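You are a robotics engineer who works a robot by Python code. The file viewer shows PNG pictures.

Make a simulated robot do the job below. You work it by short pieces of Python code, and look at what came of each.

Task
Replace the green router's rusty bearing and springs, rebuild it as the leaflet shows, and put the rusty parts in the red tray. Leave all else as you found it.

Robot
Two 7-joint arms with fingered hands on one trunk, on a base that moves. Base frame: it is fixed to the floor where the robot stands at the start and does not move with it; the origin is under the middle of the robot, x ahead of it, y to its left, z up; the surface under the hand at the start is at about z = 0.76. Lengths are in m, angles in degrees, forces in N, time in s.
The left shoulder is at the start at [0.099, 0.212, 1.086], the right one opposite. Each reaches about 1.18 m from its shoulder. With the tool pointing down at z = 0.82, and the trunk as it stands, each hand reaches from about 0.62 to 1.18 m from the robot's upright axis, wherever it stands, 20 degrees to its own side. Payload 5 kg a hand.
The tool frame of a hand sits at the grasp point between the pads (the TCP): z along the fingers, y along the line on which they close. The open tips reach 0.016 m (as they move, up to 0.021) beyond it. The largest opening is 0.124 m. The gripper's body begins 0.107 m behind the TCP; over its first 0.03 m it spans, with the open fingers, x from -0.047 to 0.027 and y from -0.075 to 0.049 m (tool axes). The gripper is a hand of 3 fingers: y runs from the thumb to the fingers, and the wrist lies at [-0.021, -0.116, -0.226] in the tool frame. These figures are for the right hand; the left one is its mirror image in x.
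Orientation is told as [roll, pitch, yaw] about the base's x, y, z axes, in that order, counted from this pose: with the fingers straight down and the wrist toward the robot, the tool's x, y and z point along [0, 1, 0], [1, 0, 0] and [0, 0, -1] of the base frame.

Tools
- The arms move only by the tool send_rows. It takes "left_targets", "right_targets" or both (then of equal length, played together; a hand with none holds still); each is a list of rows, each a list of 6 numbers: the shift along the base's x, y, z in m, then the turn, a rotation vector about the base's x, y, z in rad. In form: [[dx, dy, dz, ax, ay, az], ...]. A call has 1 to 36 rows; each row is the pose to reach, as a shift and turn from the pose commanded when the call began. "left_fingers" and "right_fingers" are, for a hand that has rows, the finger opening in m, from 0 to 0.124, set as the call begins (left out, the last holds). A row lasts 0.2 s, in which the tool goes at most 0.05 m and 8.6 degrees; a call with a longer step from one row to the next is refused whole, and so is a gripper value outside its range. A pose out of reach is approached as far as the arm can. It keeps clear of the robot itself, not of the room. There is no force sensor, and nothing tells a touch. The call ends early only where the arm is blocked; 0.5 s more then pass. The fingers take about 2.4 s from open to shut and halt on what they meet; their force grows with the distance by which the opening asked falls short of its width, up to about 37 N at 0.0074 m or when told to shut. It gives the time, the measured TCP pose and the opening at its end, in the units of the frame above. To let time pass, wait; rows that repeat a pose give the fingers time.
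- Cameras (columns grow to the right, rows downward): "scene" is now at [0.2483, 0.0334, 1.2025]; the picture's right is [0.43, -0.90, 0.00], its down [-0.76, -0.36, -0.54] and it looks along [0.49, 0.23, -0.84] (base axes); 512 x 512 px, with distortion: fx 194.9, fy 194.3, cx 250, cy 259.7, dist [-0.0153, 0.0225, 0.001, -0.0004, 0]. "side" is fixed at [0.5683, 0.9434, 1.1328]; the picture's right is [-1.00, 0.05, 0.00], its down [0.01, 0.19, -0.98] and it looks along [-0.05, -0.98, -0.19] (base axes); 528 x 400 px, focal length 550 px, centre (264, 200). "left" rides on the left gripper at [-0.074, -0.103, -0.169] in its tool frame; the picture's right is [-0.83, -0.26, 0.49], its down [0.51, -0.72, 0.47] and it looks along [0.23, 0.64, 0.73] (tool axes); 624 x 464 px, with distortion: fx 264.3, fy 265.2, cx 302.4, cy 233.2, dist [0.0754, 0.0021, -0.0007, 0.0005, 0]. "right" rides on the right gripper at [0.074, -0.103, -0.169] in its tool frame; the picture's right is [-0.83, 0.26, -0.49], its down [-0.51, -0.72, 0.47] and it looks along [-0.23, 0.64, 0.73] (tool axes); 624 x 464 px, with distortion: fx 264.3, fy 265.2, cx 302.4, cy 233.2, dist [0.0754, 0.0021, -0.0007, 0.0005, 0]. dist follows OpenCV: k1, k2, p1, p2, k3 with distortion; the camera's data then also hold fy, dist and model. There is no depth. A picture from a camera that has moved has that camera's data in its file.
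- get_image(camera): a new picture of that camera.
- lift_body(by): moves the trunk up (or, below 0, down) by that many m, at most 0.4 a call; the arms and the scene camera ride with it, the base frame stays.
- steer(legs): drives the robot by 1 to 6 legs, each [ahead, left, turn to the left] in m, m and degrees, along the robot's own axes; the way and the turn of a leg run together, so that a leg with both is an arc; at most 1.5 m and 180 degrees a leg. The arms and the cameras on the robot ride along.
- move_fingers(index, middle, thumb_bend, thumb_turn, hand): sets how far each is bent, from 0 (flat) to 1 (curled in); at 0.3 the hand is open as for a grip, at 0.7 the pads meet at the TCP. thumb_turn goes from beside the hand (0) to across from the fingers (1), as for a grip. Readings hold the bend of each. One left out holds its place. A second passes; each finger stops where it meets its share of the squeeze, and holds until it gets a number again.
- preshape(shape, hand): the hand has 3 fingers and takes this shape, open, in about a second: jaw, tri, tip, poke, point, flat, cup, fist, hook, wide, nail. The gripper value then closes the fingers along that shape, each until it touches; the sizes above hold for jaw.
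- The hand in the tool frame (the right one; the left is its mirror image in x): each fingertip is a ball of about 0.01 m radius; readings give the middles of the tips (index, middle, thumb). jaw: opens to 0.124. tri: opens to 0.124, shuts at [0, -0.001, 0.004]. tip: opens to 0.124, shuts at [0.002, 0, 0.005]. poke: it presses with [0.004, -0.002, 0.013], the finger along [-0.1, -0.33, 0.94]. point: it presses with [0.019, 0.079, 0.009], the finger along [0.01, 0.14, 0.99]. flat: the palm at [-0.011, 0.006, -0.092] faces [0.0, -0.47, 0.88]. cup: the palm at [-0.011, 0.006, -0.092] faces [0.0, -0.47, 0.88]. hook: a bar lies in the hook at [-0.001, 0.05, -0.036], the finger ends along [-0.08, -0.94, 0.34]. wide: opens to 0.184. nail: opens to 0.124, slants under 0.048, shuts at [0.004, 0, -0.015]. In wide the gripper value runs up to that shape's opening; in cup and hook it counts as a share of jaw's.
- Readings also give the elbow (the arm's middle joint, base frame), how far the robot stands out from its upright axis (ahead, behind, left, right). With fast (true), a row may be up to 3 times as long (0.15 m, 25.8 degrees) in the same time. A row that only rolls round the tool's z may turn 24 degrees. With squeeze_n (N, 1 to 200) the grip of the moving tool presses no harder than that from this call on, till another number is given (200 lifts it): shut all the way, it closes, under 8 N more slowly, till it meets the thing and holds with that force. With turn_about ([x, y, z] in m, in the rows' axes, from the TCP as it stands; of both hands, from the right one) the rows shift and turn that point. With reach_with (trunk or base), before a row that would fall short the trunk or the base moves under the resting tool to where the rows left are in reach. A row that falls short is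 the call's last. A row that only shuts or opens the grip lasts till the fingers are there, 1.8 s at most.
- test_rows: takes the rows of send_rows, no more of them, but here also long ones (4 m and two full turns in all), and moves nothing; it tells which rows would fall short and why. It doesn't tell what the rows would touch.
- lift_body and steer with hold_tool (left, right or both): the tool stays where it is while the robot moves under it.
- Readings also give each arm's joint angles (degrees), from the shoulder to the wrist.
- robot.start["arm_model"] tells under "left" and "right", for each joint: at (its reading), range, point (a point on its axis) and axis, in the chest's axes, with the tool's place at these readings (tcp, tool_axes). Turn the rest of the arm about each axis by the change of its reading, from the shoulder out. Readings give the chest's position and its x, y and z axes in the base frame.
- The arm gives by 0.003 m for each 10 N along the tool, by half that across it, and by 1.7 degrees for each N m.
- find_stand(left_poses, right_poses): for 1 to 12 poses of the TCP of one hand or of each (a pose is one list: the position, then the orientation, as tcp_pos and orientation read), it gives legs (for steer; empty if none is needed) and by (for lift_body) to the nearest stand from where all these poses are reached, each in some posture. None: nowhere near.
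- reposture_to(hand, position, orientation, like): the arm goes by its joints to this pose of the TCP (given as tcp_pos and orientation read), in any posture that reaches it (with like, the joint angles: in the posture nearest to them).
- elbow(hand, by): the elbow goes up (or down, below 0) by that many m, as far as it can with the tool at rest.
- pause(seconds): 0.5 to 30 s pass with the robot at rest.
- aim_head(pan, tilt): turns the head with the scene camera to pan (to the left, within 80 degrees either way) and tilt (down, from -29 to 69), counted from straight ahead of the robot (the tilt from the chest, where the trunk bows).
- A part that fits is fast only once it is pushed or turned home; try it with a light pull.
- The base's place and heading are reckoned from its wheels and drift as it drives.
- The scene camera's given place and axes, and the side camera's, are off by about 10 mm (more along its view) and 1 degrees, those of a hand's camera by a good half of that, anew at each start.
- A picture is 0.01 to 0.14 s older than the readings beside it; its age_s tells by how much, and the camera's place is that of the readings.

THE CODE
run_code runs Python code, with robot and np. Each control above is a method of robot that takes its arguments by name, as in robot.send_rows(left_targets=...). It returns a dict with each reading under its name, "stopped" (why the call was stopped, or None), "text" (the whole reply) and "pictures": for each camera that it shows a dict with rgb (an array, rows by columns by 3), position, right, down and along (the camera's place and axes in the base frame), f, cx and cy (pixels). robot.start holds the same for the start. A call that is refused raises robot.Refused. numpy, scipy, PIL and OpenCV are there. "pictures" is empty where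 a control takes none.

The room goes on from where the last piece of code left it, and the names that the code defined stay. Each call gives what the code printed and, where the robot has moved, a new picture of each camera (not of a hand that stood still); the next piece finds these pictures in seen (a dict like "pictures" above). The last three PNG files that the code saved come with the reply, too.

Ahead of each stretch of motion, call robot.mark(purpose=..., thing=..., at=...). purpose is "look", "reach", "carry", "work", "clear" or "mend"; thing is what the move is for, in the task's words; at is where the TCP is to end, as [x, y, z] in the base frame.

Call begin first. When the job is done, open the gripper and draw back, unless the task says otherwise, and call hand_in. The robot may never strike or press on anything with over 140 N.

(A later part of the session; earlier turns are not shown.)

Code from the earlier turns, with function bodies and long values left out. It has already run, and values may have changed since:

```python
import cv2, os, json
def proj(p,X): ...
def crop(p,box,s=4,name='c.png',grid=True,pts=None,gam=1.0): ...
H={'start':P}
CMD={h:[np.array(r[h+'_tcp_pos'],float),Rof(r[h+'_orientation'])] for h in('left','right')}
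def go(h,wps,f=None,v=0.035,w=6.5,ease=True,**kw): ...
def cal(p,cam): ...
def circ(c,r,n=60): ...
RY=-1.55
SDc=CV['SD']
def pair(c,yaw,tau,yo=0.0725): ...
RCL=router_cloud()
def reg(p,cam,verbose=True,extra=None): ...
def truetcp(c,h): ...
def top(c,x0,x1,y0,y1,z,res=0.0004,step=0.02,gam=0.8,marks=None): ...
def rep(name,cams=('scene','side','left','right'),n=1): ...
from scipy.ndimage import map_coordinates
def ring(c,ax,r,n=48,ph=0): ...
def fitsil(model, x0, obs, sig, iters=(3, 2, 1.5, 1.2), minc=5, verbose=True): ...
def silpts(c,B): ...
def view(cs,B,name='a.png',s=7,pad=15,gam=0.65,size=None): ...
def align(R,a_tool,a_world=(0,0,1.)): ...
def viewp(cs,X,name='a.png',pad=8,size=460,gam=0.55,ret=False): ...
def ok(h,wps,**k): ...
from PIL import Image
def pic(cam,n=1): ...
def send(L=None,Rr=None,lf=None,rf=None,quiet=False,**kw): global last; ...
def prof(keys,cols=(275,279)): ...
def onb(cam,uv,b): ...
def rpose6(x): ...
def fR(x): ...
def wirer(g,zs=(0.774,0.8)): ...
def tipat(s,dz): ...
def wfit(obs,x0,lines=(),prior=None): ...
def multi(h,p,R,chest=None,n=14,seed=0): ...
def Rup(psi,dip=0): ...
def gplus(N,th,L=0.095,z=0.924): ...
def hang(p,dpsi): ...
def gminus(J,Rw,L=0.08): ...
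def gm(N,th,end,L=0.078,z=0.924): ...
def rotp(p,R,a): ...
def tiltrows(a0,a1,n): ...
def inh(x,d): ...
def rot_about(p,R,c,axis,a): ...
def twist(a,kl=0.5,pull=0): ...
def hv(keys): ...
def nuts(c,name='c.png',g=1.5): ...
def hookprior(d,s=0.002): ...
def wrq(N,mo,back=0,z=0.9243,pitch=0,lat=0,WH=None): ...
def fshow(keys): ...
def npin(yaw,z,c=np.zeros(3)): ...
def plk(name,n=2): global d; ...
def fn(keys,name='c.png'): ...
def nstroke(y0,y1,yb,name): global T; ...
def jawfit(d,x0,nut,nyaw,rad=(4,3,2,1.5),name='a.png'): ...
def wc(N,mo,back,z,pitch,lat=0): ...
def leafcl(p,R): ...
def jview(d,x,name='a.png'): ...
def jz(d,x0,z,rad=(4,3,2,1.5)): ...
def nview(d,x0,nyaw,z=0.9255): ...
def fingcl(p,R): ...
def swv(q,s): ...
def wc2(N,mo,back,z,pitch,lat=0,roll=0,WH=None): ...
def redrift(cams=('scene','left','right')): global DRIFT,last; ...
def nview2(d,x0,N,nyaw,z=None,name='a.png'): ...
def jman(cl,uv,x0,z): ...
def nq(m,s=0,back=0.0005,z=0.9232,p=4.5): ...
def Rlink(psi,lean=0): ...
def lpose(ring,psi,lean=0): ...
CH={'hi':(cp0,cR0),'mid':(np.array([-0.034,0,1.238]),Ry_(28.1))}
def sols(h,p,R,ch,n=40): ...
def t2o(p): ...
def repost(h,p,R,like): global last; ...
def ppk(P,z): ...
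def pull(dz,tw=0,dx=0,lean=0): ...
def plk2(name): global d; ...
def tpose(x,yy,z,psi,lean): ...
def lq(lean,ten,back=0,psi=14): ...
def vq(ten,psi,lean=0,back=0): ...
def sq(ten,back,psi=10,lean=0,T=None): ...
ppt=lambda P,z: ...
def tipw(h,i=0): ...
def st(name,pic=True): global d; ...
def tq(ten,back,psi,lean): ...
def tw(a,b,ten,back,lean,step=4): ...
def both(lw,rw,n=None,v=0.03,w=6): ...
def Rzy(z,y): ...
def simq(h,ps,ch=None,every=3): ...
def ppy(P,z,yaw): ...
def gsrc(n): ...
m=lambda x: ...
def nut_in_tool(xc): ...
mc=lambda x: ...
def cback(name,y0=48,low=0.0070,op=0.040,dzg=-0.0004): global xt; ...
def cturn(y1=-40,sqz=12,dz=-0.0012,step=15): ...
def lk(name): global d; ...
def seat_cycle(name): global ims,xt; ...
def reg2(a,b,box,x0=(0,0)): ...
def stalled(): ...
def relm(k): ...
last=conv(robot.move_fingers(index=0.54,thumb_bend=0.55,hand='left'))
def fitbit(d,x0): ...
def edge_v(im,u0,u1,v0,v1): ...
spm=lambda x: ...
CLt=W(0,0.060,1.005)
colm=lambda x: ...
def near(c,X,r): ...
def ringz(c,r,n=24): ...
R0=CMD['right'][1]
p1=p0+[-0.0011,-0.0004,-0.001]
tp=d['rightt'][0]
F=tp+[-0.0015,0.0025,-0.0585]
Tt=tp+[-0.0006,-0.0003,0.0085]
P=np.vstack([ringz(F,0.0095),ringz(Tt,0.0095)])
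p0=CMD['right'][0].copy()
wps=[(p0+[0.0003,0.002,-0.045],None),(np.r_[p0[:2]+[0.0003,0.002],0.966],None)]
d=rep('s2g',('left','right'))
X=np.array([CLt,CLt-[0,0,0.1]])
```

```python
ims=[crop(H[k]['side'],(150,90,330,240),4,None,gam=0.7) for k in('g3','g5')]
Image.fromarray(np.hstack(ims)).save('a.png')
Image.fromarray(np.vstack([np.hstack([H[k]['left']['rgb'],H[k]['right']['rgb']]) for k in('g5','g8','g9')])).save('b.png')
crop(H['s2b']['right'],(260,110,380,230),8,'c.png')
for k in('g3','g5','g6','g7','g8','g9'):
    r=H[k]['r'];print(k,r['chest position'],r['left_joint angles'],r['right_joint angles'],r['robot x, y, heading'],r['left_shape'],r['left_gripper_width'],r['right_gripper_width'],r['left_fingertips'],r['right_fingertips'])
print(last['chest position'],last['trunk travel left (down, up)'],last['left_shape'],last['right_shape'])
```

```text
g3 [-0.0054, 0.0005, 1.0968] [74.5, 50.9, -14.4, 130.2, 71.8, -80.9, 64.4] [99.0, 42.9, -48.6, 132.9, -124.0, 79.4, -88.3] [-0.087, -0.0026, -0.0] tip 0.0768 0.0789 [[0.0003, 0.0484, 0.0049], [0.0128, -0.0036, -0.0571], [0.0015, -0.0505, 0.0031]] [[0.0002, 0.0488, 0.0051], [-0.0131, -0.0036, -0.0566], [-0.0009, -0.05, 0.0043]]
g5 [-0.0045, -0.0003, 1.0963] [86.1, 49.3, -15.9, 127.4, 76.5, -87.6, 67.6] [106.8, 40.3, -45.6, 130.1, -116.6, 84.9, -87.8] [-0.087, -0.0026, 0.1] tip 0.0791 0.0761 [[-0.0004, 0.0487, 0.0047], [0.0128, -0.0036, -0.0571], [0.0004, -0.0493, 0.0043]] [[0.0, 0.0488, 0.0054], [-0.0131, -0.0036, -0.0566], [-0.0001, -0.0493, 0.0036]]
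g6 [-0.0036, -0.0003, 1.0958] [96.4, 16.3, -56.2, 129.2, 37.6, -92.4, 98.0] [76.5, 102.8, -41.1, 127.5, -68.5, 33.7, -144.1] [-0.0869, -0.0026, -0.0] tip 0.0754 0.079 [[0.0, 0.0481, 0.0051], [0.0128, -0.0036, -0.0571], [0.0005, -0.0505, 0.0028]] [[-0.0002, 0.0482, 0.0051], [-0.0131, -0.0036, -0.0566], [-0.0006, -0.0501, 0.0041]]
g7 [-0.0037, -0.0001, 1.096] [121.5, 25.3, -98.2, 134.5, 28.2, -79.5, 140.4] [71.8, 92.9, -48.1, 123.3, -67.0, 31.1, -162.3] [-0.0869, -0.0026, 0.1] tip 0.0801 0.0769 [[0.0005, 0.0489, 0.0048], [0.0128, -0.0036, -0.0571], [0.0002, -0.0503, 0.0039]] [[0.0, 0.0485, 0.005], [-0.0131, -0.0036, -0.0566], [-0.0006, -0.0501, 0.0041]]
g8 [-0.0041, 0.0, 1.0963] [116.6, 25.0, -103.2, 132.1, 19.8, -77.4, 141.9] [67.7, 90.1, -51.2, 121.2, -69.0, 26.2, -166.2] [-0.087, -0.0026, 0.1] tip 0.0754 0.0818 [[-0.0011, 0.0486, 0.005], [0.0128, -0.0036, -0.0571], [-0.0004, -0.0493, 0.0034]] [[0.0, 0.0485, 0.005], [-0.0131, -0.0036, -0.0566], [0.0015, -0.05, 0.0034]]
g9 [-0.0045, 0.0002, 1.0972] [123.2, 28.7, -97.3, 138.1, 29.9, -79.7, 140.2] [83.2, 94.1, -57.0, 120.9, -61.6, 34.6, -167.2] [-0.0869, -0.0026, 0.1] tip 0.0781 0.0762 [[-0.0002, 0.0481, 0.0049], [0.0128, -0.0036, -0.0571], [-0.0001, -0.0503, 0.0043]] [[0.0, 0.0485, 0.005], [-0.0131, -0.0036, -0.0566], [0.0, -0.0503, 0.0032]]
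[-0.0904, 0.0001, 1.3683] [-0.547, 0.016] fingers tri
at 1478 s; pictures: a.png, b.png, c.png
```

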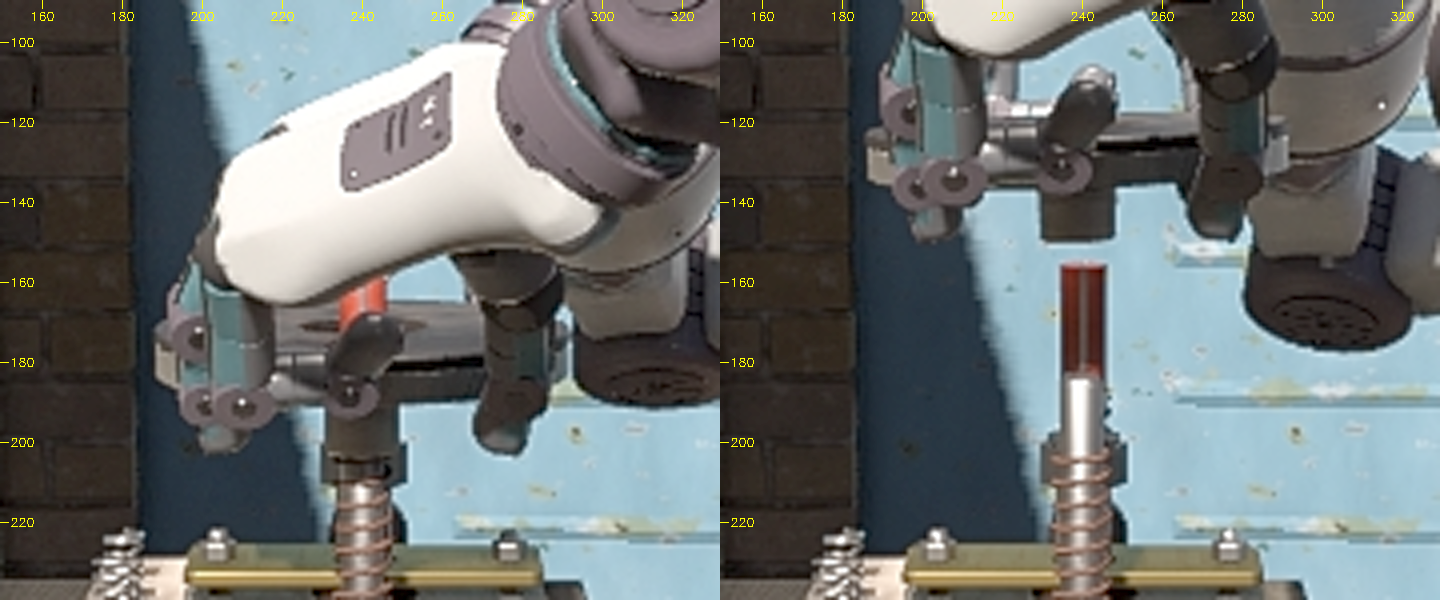

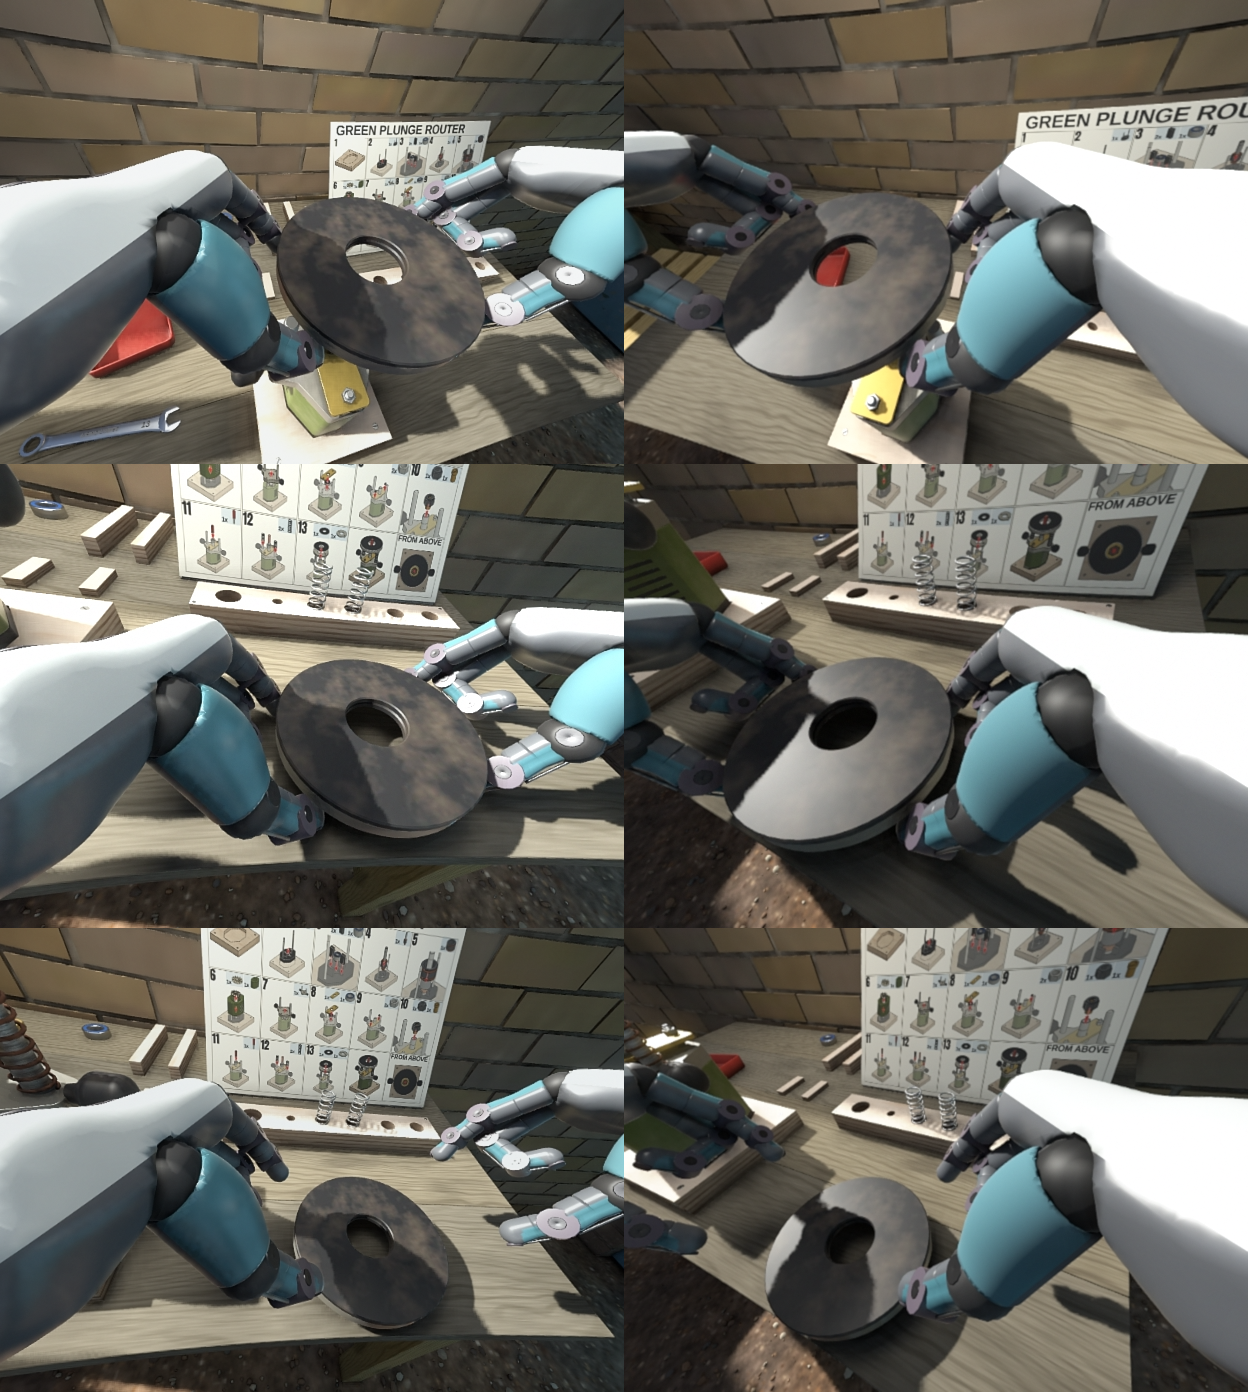

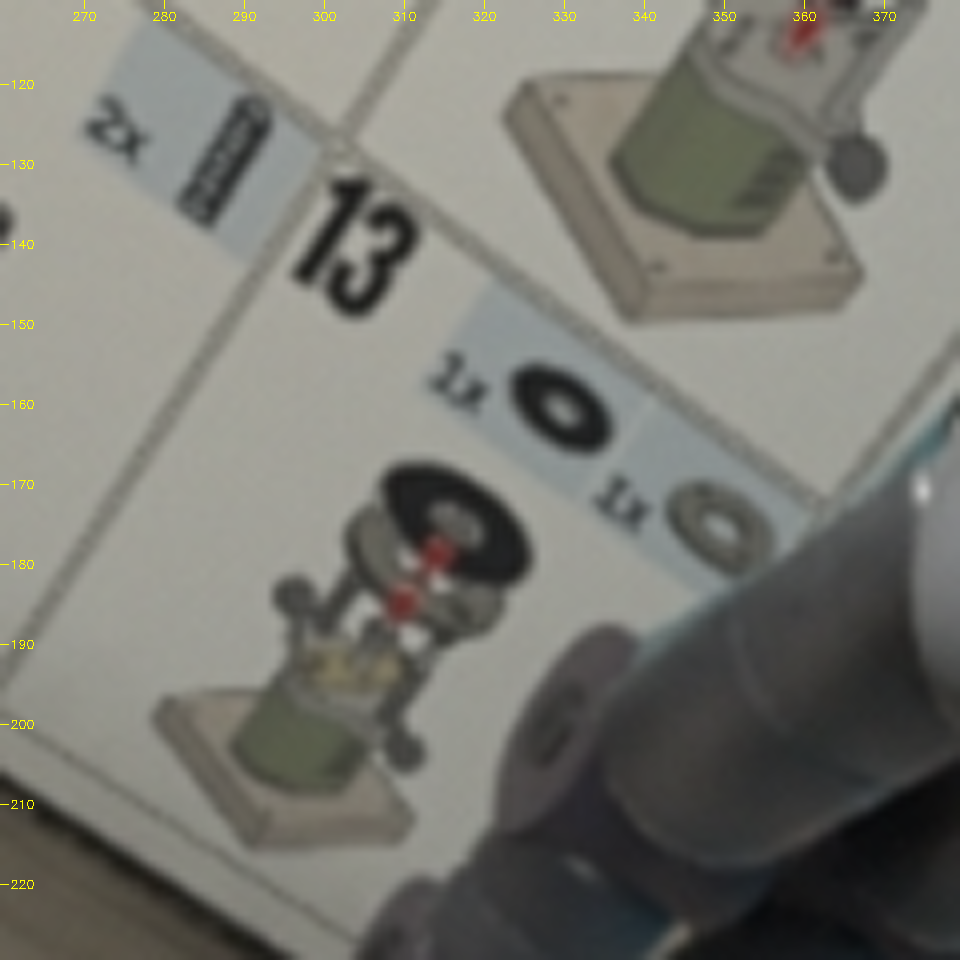

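```python
print(RCL.shape,RCL.min(0),RCL.max(0))
for nm in('hi','mid','low'):
    for c,yaw in (([0.488,-0.25,0.7762],10),([0.5557,0.085,1.082],RY),([0.5557,0.085,0.992],RY)):
        l,r=pair(c,yaw,39,0.069)
        for h,pr in(('left',l),('right',r)):
            S=sols(h,pr[0],pr[1],CH[nm],14)
            print(nm,np.round(c,2),h,[(s[0].round(0).astype(int).tolist(),int(s[1])) for s in S[:3]])
```

```text
(796, 3) [ 0.402 -0.47   0.76 ] [0.6585 0.66   1.039 ]
hi [ 0.49 -0.25  0.78] left [([10, -3, -30, 100, -2, -50, 52], 19)]
hi [ 0.49 -0.25  0.78] right [([16, 52, -24, 90, 96, -39, -7], 54), ([80, 65, -119, 90, 18, 15, 102], 27), ([20, 4, 32, 90, 50, -89, -24], 25)]
hi [0.56 0.08 1.08] left [([32, 31, -9, 117, 54, -78, 41], 27), ([48, 56, -40, 117, 63, -52, 58], 27), ([101, 65, -106, 117, -117, 26, -102], 27)]
hi [0.56 0.08 1.08] right [([31, 1, -9, 120, 25, -91, 38], 23), ([67, 46, -66, 120, 42, -55, 90], 23), ([45, 32, -36, 120, -141, 71, -111], 22)]
hi [0.56 0.08 0.99] left [([24, 16, 1, 113, 46, -81, 25], 31), ([31, 44, -25, 113, -123, 56, -135], 31), ([34, 47, -30, 113, 58, -53, 48], 31)]
hi [0.56 0.08 0.99] right [([46, 39, -49, 116, 35, -57, 75], 28), ([84, 47, -98, 116, 28, -39, 112], 28), ([36, 29, -34, 116, -146, 64, -118], 17)]
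mid [ 0.49 -0.25  0.78] left [([49, 19, -59, 120, -2, -70, 92], 24), ([73, 27, -84, 120, 2, -70, 118], 24), ([24, -5, -32, 120, -6, -68, 52], 17)]
mid [ 0.49 -0.25  0.78] right [([24, 66, -15, 109, 94, -38, 9], 34), ([-37, 113, 17, 109, 47, 13, 81], 28), ([-33, 125, 4, 109, 74, 25, 62], 22)]
mid [0.56 0.08 1.08] left [([-29, 111, 54, 127, 76, -30, 79], 16), ([59, 38, -8, 127, -117, 87, -125], 16), ([-8, 122, 27, 127, 73, -15, 90], 16)]
mid [0.56 0.08 1.08] right [([64, 16, -20, 130, 38, -100, 64], 14), ([87, 44, -52, 130, 51, -73, 89], 14), ([80, 39, -43, 130, -131, 79, -96], 14)]
mid [0.56 0.08 0.99] left [([60, 59, -31, 126, -116, 57, -118], 17), ([60, 60, -31, 126, 64, -57, 63], 17), ([-22, 121, 31, 126, 42, -15, 113], 17)]
mid [0.56 0.08 0.99] right [([52, 12, -18, 129, 31, -93, 54], 15), ([87, 48, -65, 129, 43, -62, 94], 15), ([78, 45, -54, 129, -138, 67, -92], 14)]
low [ 0.49 -0.25  0.78] left [([41, -2, -39, 130, -6, -85, 62], 13), ([154, -5, -143, 130, 16, -61, -162], 4), ([126, 19, -118, 130, -162, 72, -23], 1)]
low [ 0.49 -0.25  0.78] right [([98, 89, -86, 119, 112, -24, 10], 24), ([51, 88, -38, 119, 110, -25, 12], 24), ([28, 48, 12, 119, 83, -68, 18], 24)]
low [0.56 0.08 1.08] left [([9, 118, 33, 128, 99, -28, 71], 16), ([82, 46, -14, 128, 74, -89, 66], 16), ([82, 49, -16, 128, -105, 87, -113], 16)]
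low [0.56 0.08 1.08] right [([117, 47, -62, 130, 65, -72, 97], 13), ([103, 40, -45, 130, -119, 84, -89], 13), ([-26, 129, 76, 130, 69, -48, 109], 13)]
low [0.56 0.08 0.99] left [([-1, 116, 32, 130, -102, 23, -97], 13), ([-32, 107, 69, 130, 78, -38, 77], 13), ([-7, 113, 41, 130, 79, -28, 81], 13)]
low [0.56 0.08 0.99] right [([83, 33, -35, 133, 49, -88, 82], 11), ([118, 51, -77, 133, 55, -61, 103], 11), ([-25, 132, 61, 133, 52, -40, 122], 11)]
at 1478 s; pictures: none, as the robot has not moved
```

```python
keys=list(H.keys());i0=keys.index('g9');B0=np.array([0.488,-0.25,0.775]);out=[]
for k in keys[i0:]:
    for h in('left','right'):
        try: p=H[k][h]
        except Exception: continue
        c=H[k].get(h+'c') or cal(p,h)
        v=np.array(c['position'])-B0
        if (c['R']@(-v))[2]<0.05: continue
        uv=proj(c,B0)[0]
        if 20<uv[0]<604 and 20<uv[1]<444:
            el=np.degrees(np.arctan2(v[2],np.linalg.norm(v[:2])));out.append((round(el,1),k,h,round(np.linalg.norm(v),2),uv.round().tolist(),round(np.degrees(np.arctan2(v[1],v[0])))))
out.sort();print(len(out))
for o in out[:25]: print(o)
```

```text
338
(np.float64(-17.5), 'y8', 'right', np.float64(0.29), [92.0, 91.0], 168)
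(np.float64(-13.8), 'z6b', 'right', np.float64(0.29), [161.0, 130.0], 177)
(np.float64(-2.6), 'y7', 'right', np.float64(0.28), [81.0, 108.0], 169)
(np.float64(2.6), 'z17b', 'right', np.float64(0.35), [219.0, 201.0], 160)
(np.float64(5.7), 'y9', 'right', np.float64(0.28), [69.0, 124.0], 169)
(np.float64(10.7), 'z22', 'right', np.float64(0.37), [166.0, 217.0], 172)
(np.float64(13.2), 't14', 'left', np.float64(0.71), [271.0, 26.0], 100)
(np.float64(13.2), 't15', 'left', np.float64(0.71), [271.0, 26.0], 100)
(np.float64(13.2), 'y15', 'right', np.float64(0.28), [147.0, 177.0], 174)
(np.float64(13.5), 'y14', 'right', np.float64(0.28), [141.0, 178.0], 175)
(np.float64(14.6), 'y10', 'right', np.float64(0.25), [38.0, 108.0], 170)
(np.float64(15.3), 'y16', 'right', np.float64(0.25), [127.0, 173.0], 176)
(np.float64(15.5), 'y6', 'right', np.float64(0.25), [50.0, 111.0], 169)
(np.float64(15.7), 'y17', 'right', np.float64(0.27), [135.0, 168.0], 177)
(np.float64(15.7), 'z0', 'right', np.float64(0.27), [135.0, 168.0], 177)
(np.float64(15.7), 'z1', 'right', np.float64(0.27), [135.0, 168.0], 177)
(np.float64(15.8), 'y5', 'right', np.float64(0.24), [35.0, 102.0], 171)
(np.float64(16.2), 'y13', 'right', np.float64(0.27), [145.0, 172.0], 175)
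(np.float64(16.8), 'y11', 'right', np.float64(0.26), [54.0, 107.0], 169)
(np.float64(16.9), 'y4', 'right', np.float64(0.24), [42.0, 98.0], 171)
(np.float64(17.6), 'y2', 'right', np.float64(0.27), [85.0, 122.0], 166)
(np.float64(17.6), 'y3', 'right', np.float64(0.27), [85.0, 123.0], 167)
(np.float64(17.7), 'y1', 'right', np.float64(0.27), [85.0, 121.0], 166)
(np.float64(18.2), 'y12', 'right', np.float64(0.25), [36.0, 119.0], 168)
(np.float64(26.8), 'w51', 'left', np.float64(0.6), [357.0, 214.0], 81)
at 1478 s; pictures: none, as the robot has not moved
```

```python
def cam_(k,h):
    if h+'c' not in H[k]: H[k][h+'c']=reg(H[k][h],h,False)
    return H[k][h+'c']
def basem(x,rs=0.0128):
    c=np.array([x[0],x[1],0.]);u=np.array([-np.sin(np.radians(x[2])),np.cos(np.radians(x[2])),0])
    z0=0.7604
    return [np.vstack([circ(c+0.06*u+[0,0,z0],rs,36),circ(c+0.06*u+[0,0,z0+0.022],rs,36)]),np.vstack([circ(c-0.06*u+[0,0,z0],rs,36),circ(c-0.06*u+[0,0,z0+0.022],rs,36)]),np.vstack([circ(c+[0,0,z0+0.022],0.080,90),circ(c+[0,0,z0+0.038],0.081,90)])]
T=[]
for ks in(('z17b','y9','z22'),('y15','y16','y17')):
    row=[]
    for k in ks:
        c=cam_(k,'right');P=silpts(c,basem([0.488,-0.25,10]));lo=np.maximum(P.min(0)-10,0).astype(int);
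        t=crop(c,(lo[0],lo[1],lo[0]+185,lo[1]+185),3,None,pts=P,gam=0.5);row.append(np.pad(t,((0,555),(0,555),(0,0)))[:555,:555])
    T.append(np.hstack(row))
Image.fromarray(np.vstack(T)).save('a.png')
```

```text
at 1478 s; pictures: a.png
```

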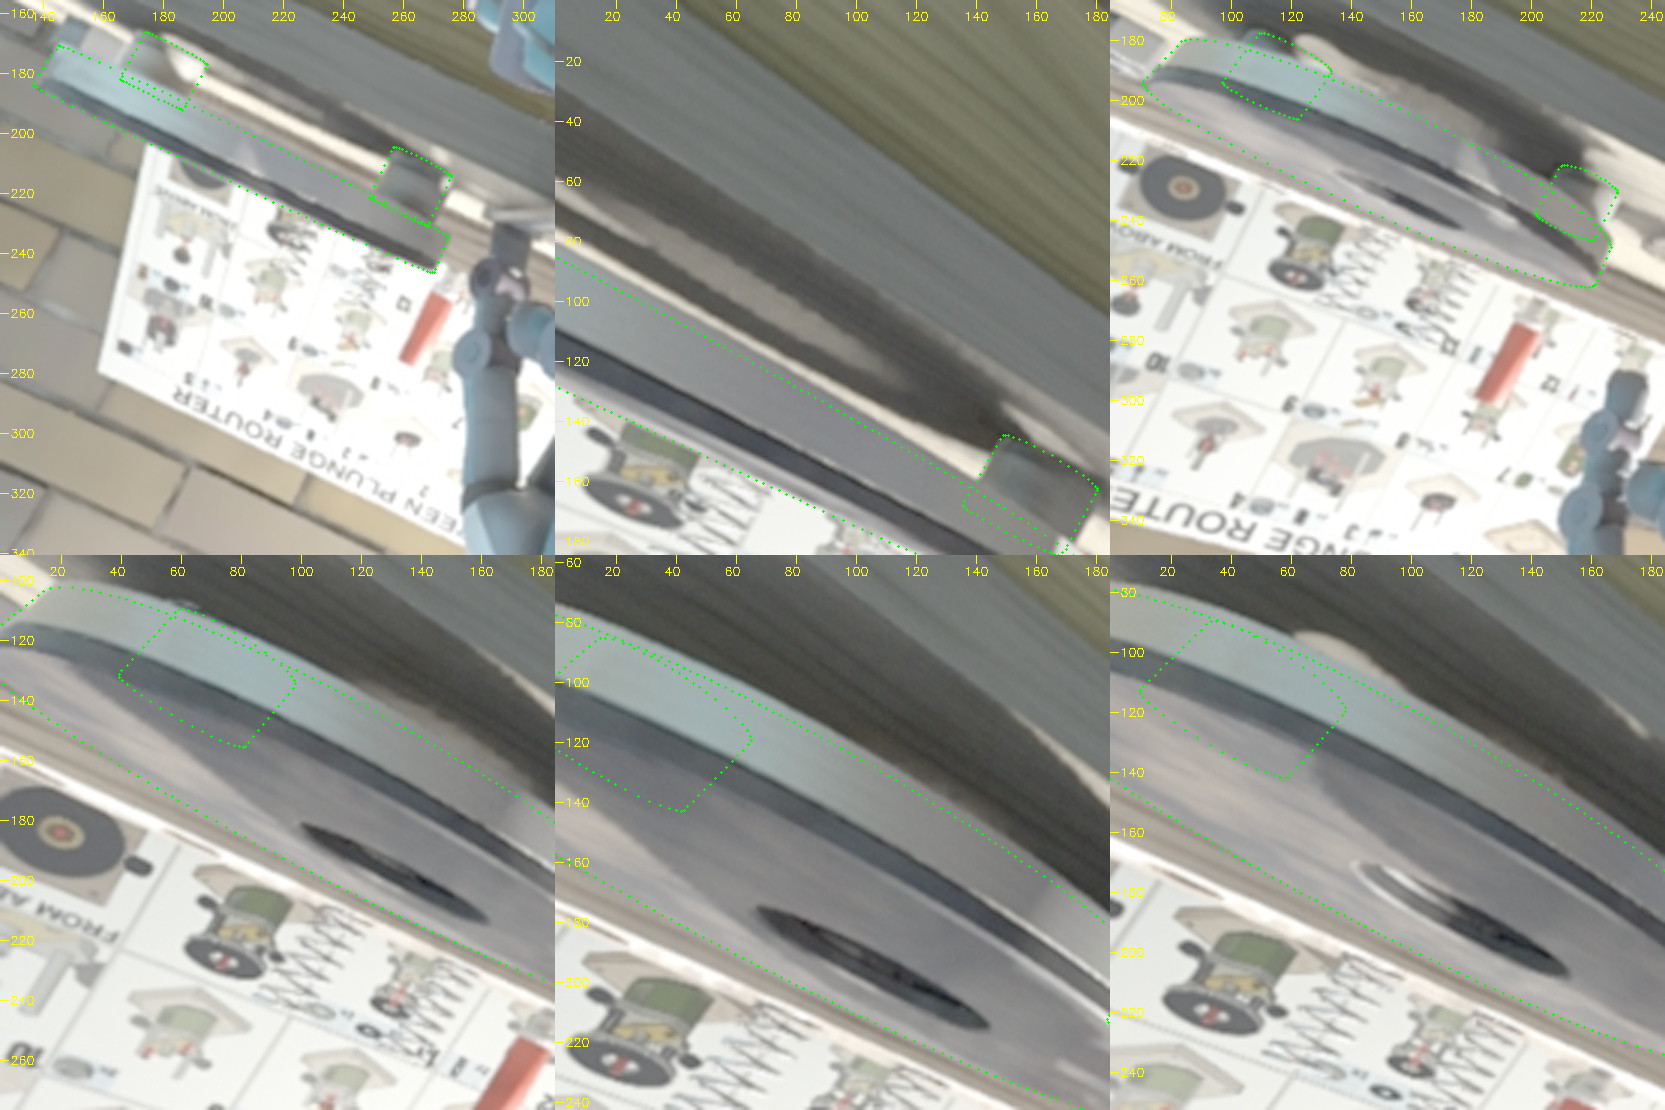

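```python
T=[]
c=cam_('t14','left');P=silpts(c,basem([0.488,-0.25,10]));lo=np.maximum(P.min(0)-10,0).astype(int)
a=crop(c,(lo[0],lo[1],lo[0]+90,lo[1]+70),8,None,pts=P,gam=0.5)
cs_=dict(SDc,rgb=H['s2b']['side']['rgb']);P=silpts(cs_,basem([0.488,-0.25,10]))
b=crop(cs_,(230,220,320,290),8,None,pts=P,gam=0.6)
c7=crop(H['g7']['side'],(215,190,325,270),6,None,gam=0.6);c6=crop(H['g6']['side'],(215,130,325,210),6,None,gam=0.6)
f=lambda t:np.pad(t,((0,720),(0,720),(0,0)))[:560,:720]
Image.fromarray(np.vstack([np.hstack([f(a),f(b)]),np.hstack([f(c6),f(c7)])])).save('a.png')
Image.fromarray(np.hstack([top(cam_(k,h),0.39,0.59,-0.35,-0.15,0.7985,0.0004,marks=np.vstack([circ([0.488,-0.25,0],0.081),circ([0.488,-0.25,0],0.024,20)])) for k,h in(('g9','left'),('g9','right'),('s2a','left'))])).save('b.png')
```

```text
at 1478 s; pictures: a.png, b.png
```

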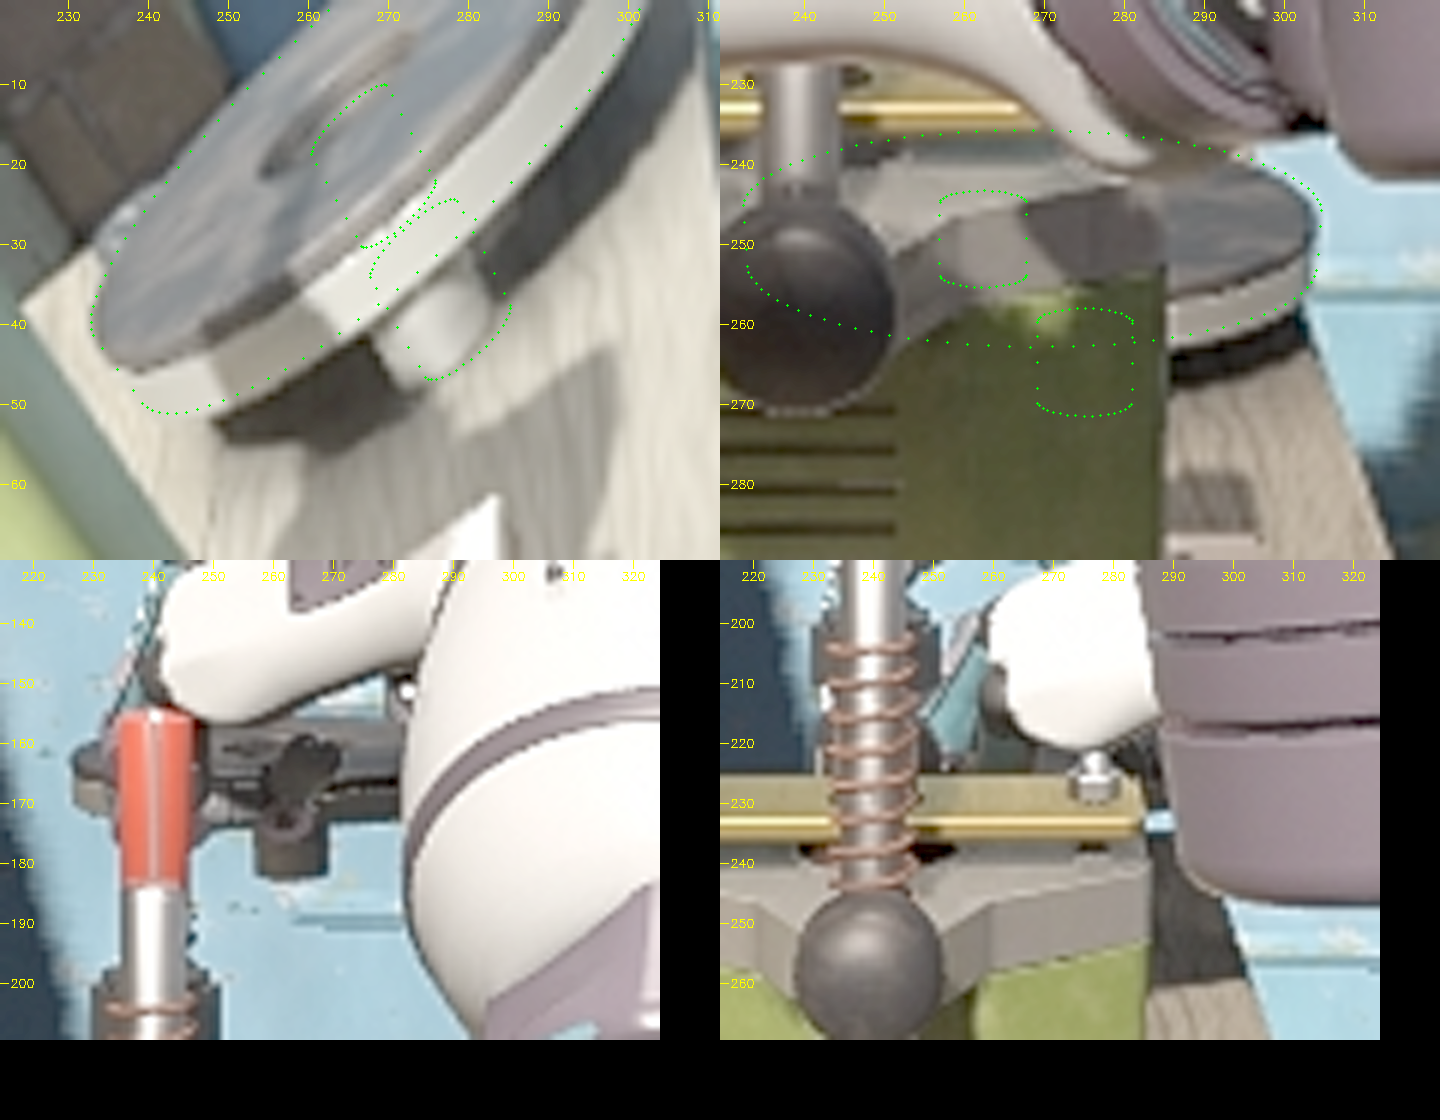

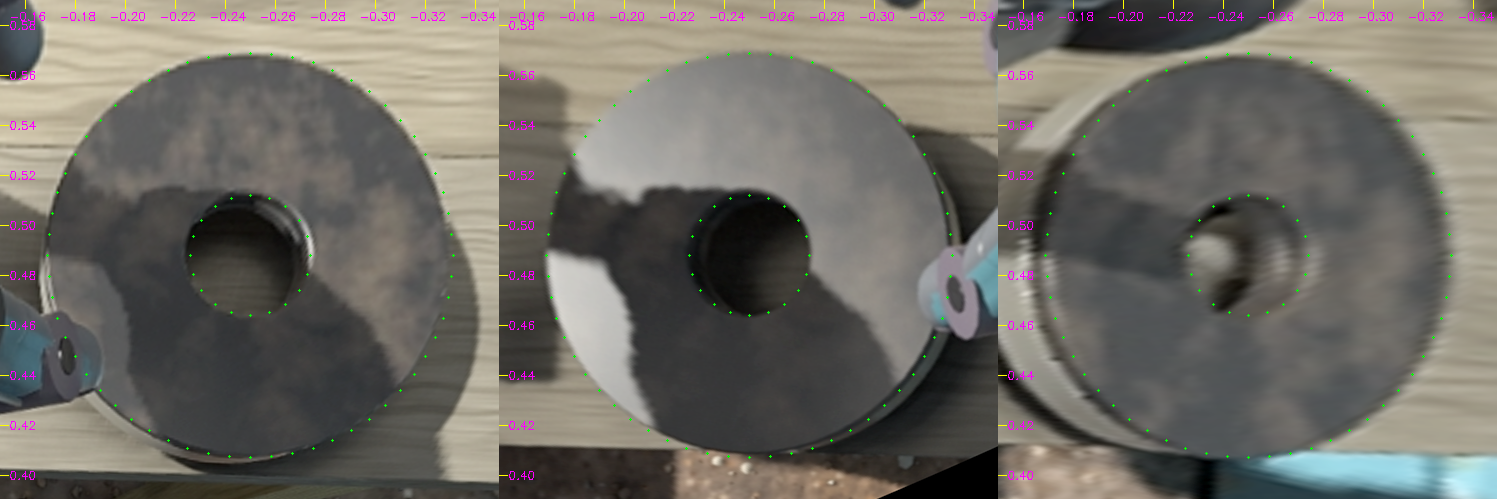

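```python
def soletex(c,ctr,R=np.eye(3)):
    rr=np.arange(0.028,0.076,0.0008);aa=np.radians(np.arange(0,360,0.5))
    X=np.array(ctr)+np.stack([rr[:,None]*np.cos(aa),rr[:,None]*np.sin(aa),0*rr[:,None]*aa],-1).reshape(-1,3)@R.T
    uv=proj(c,X);im=cv2.GaussianBlur(c['rgb'].astype(np.float32),(0,0),0.7)
    v=np.stack([map_coordinates(im[...,k],[uv[:,1],uv[:,0]],order=1,mode='nearest') for k in range(3)],-1).reshape(len(rr),len(aa),3)
    f=np.log((v[...,0]+2)/(v[...,2]+2)).astype(np.float32);L=np.log(v.mean(-1)+2).astype(np.float32)
    def bl(a,s): return cv2.GaussianBlur(np.hstack([a[:,-60:],a,a[:,:60]]),(0,0),sigmaX=s*1.8,sigmaY=s)[:,60:-60]
    g=np.hypot(*np.gradient(bl(L,1)));m=(bl((g>0.035).astype(np.float32),2)<0.05).astype(np.float32)
    hp=(f-bl(f*m,7)/(bl(m,7)+1e-3))*m
    hp=hp/np.sqrt(bl(hp*hp,12)+1e-5)
    return hp
def soleyaw(A,B,rng_=40):
    ks=np.arange(-rng_*2,rng_*2+1);cc=np.array([np.sum(np.roll(A,k,1)*B) for k in ks])/np.sqrt((A*A).sum()*(B*B).sum());i=int(np.clip(cc.argmax(),1,len(ks)-2))
    return round(float(0.5*(ks[i]+0.5*(cc[i-1]-cc[i+1])/(cc[i-1]-2*cc[i]+cc[i+1]))),2),round(float(cc[i]),2)
def solemodel(x):
    ax=np.array([x[3],x[4],1.]);ax/=np.linalg.norm(ax)
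    return [ring(x[:3],ax,0.0805,120),ring(x[:3],ax,0.0245,60)]
REF={h:soletex(cam_('g3',h),[0.5561,0.0851,1.0135]) for h in('left','right')}
print('g3 l/r',soleyaw(REF['left'],REF['right']))
for k,ctr in(('b2',[0.5561,0.0851,1.0135]),('g0',[0.5561,0.0851,1.0135]),('g8',[0.488,-0.2495,0.7985]),('g9',[0.488,-0.2495,0.7985]),('s2a',[0.488,-0.2495,0.7985])):
    for h in('left','right'):
        if k=='s2a' and h=='right': continue
        B=soletex(cam_(k,h),ctr);print(k,h,soleyaw(REF['left'],B),soleyaw(REF['right'],B))
Image.fromarray(np.hstack([top(cam_(k,h),0.456,0.656,-0.015,0.185,1.0135,0.0004,marks=np.vstack([circ([0.5561,0.0851,0],0.081),circ([0.5561,0.0851,0],0.024,20)])) for k,h in(('g3','left'),('g3','right'),('b2','left'))])).save('b.png')
```

```text
g3 l/r (0.45, 0.58)
b2 left (0.2, 0.8) (-0.21, 0.59)
b2 right (0.68, 0.58) (0.11, 0.78)
g0 left (0.18, 0.73) (-0.2, 0.59)
g0 right (0.53, 0.59) (-0.02, 0.74)
g8 left (8.88, 0.13) (20.32, 0.15)
g8 right (14.75, 0.13) (13.53, 0.22)
g9 left (8.46, 0.58) (7.8, 0.66)
g9 right (8.02, 0.52) (7.75, 0.61)
s2a left (8.07, 0.47) (7.21, 0.45)
at 1478 s; pictures: b.png
```

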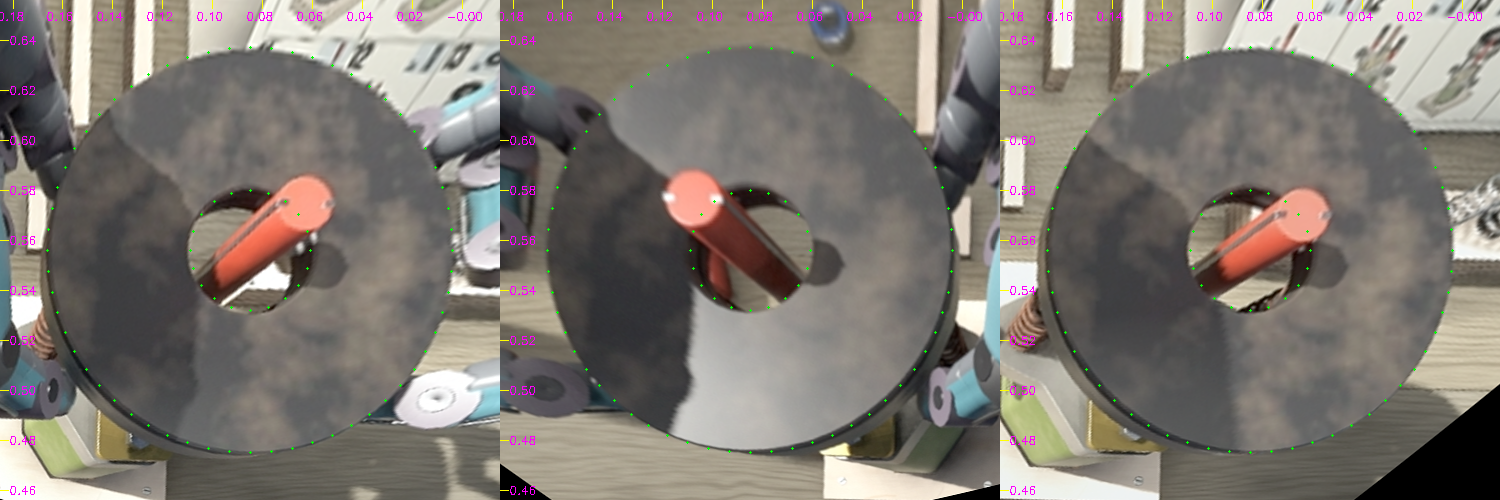

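```python
def solefit(cl,cr,x0,show_=None):
    def mdl(x):
        ax=np.array([x[3],x[4],1.]);ax/=np.linalg.norm(ax)
        return [ring(x[:3],ax,0.0248,60),np.vstack([ring(x[:3],ax,0.0805,120),ring(x[:3]-0.003*ax,ax,0.0805,120)])]
    obs=[]
    for c in(cl,cr):
        m=proj(c,x0[:3])[0];obs+=[(c,0,None),(c,1,lambda p,m=m:p[:,1]<m[1]+15)]
    x=fitsil(mdl,np.array(x0,float),obs,[.006]*3+[.1,.1],iters=(7,5,3,2,1.5,1.2),minc=8,verbose=False)
    ax=np.array([x[3],x[4],1.]);ax/=np.linalg.norm(ax);Rt=align(np.eye(3),[0,0,1.],ax)
    ys=[soleyaw(REF[h],soletex(c,x[:3],Rt)) for h,c in(('left',cl),('right',cr))]
    if show_: view([cl,cr],mdl(x),show_,size=760)
    return x,ys
for k in('g3','g4','g5','g6','g7','g8','g9'):
    cl,cr=cam_(k,'left'),cam_(k,'right');pl=truetcp(cl,'left')[0];pr=truetcp(cr,'right')[0];mid=(pl+pr)/2
    x0=np.r_[mid+[0,0,0.022],0,0] if k!='g9' else np.r_[0.488,-0.2495,0.7985,0,0]
    x,ys=solefit(cl,cr,x0,{'g5':'a.png','g8':'b.png'}.get(k))
    print(k,x[:3].round(4),'rel mid',((x[:3]-mid)*1e3).round(1),'tilt',np.degrees(x[3:]).round(1),ys,'hands yaw',round(np.degrees(np.arctan2(-(pl-pr)[0],(pl-pr)[1]))-RY,2),'sep',round(np.linalg.norm(pl-pr)/2,4),'dz',round((pl-pr)[2],4))
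```

```text
g3 [0.5556 0.0851 1.0141] rel mid [-0.6  0.  23.2] tilt [-0.4 -0.1] [(0.2, 0.94), (-0.08, 0.94)] hands yaw -0.1 sep 0.0718 dz 0.0013
g4 [0.5565 0.0853 1.0279] rel mid [-1.  -0.1 22.9] tilt [0.5 0.1] [(-0.26, 0.76), (-0.56, 0.79)] hands yaw -0.38 sep 0.0711 dz 0.0005
g5 [0.5574 0.0844 1.0919] rel mid [-0.6 -0.5 24. ] tilt [1.3 0.4] [(-0.5, 0.78), (-0.95, 0.79)] hands yaw -0.4 sep 0.0708 dz 0.0013
g6 [ 0.5008 -0.279   0.9847] rel mid [-1.2 -0.1 25.2] tilt [1.4 1.1] [(-0.28, 0.74), (-0.66, 0.75)] hands yaw -0.3 sep 0.0704 dz -0.0003
g7 [ 0.492  -0.2494  0.8649] rel mid [-1.  -0.4 25.1] tilt [0.9 1.4] [(11.08, 0.69), (10.48, 0.69)] hands yaw 10.54 sep 0.0697 dz -0.0001
g8 [ 0.4925 -0.2494  0.8018] rel mid [-0.8 -0.4 25.6] tilt [1.6 1.3] [(11.24, 0.7), (10.69, 0.69)] hands yaw 11.11 sep 0.0701 dz -0.0001
g9 [ 0.4889 -0.2489  0.7975] rel mid [ -2.3   0.1 -63.9] tilt [-0.4 -0. ] [(8.1, 0.63), (7.58, 0.62)] hands yaw 11.72 sep 0.097 dz -0.0001
at 1478 s; pictures: a.png, b.png
```

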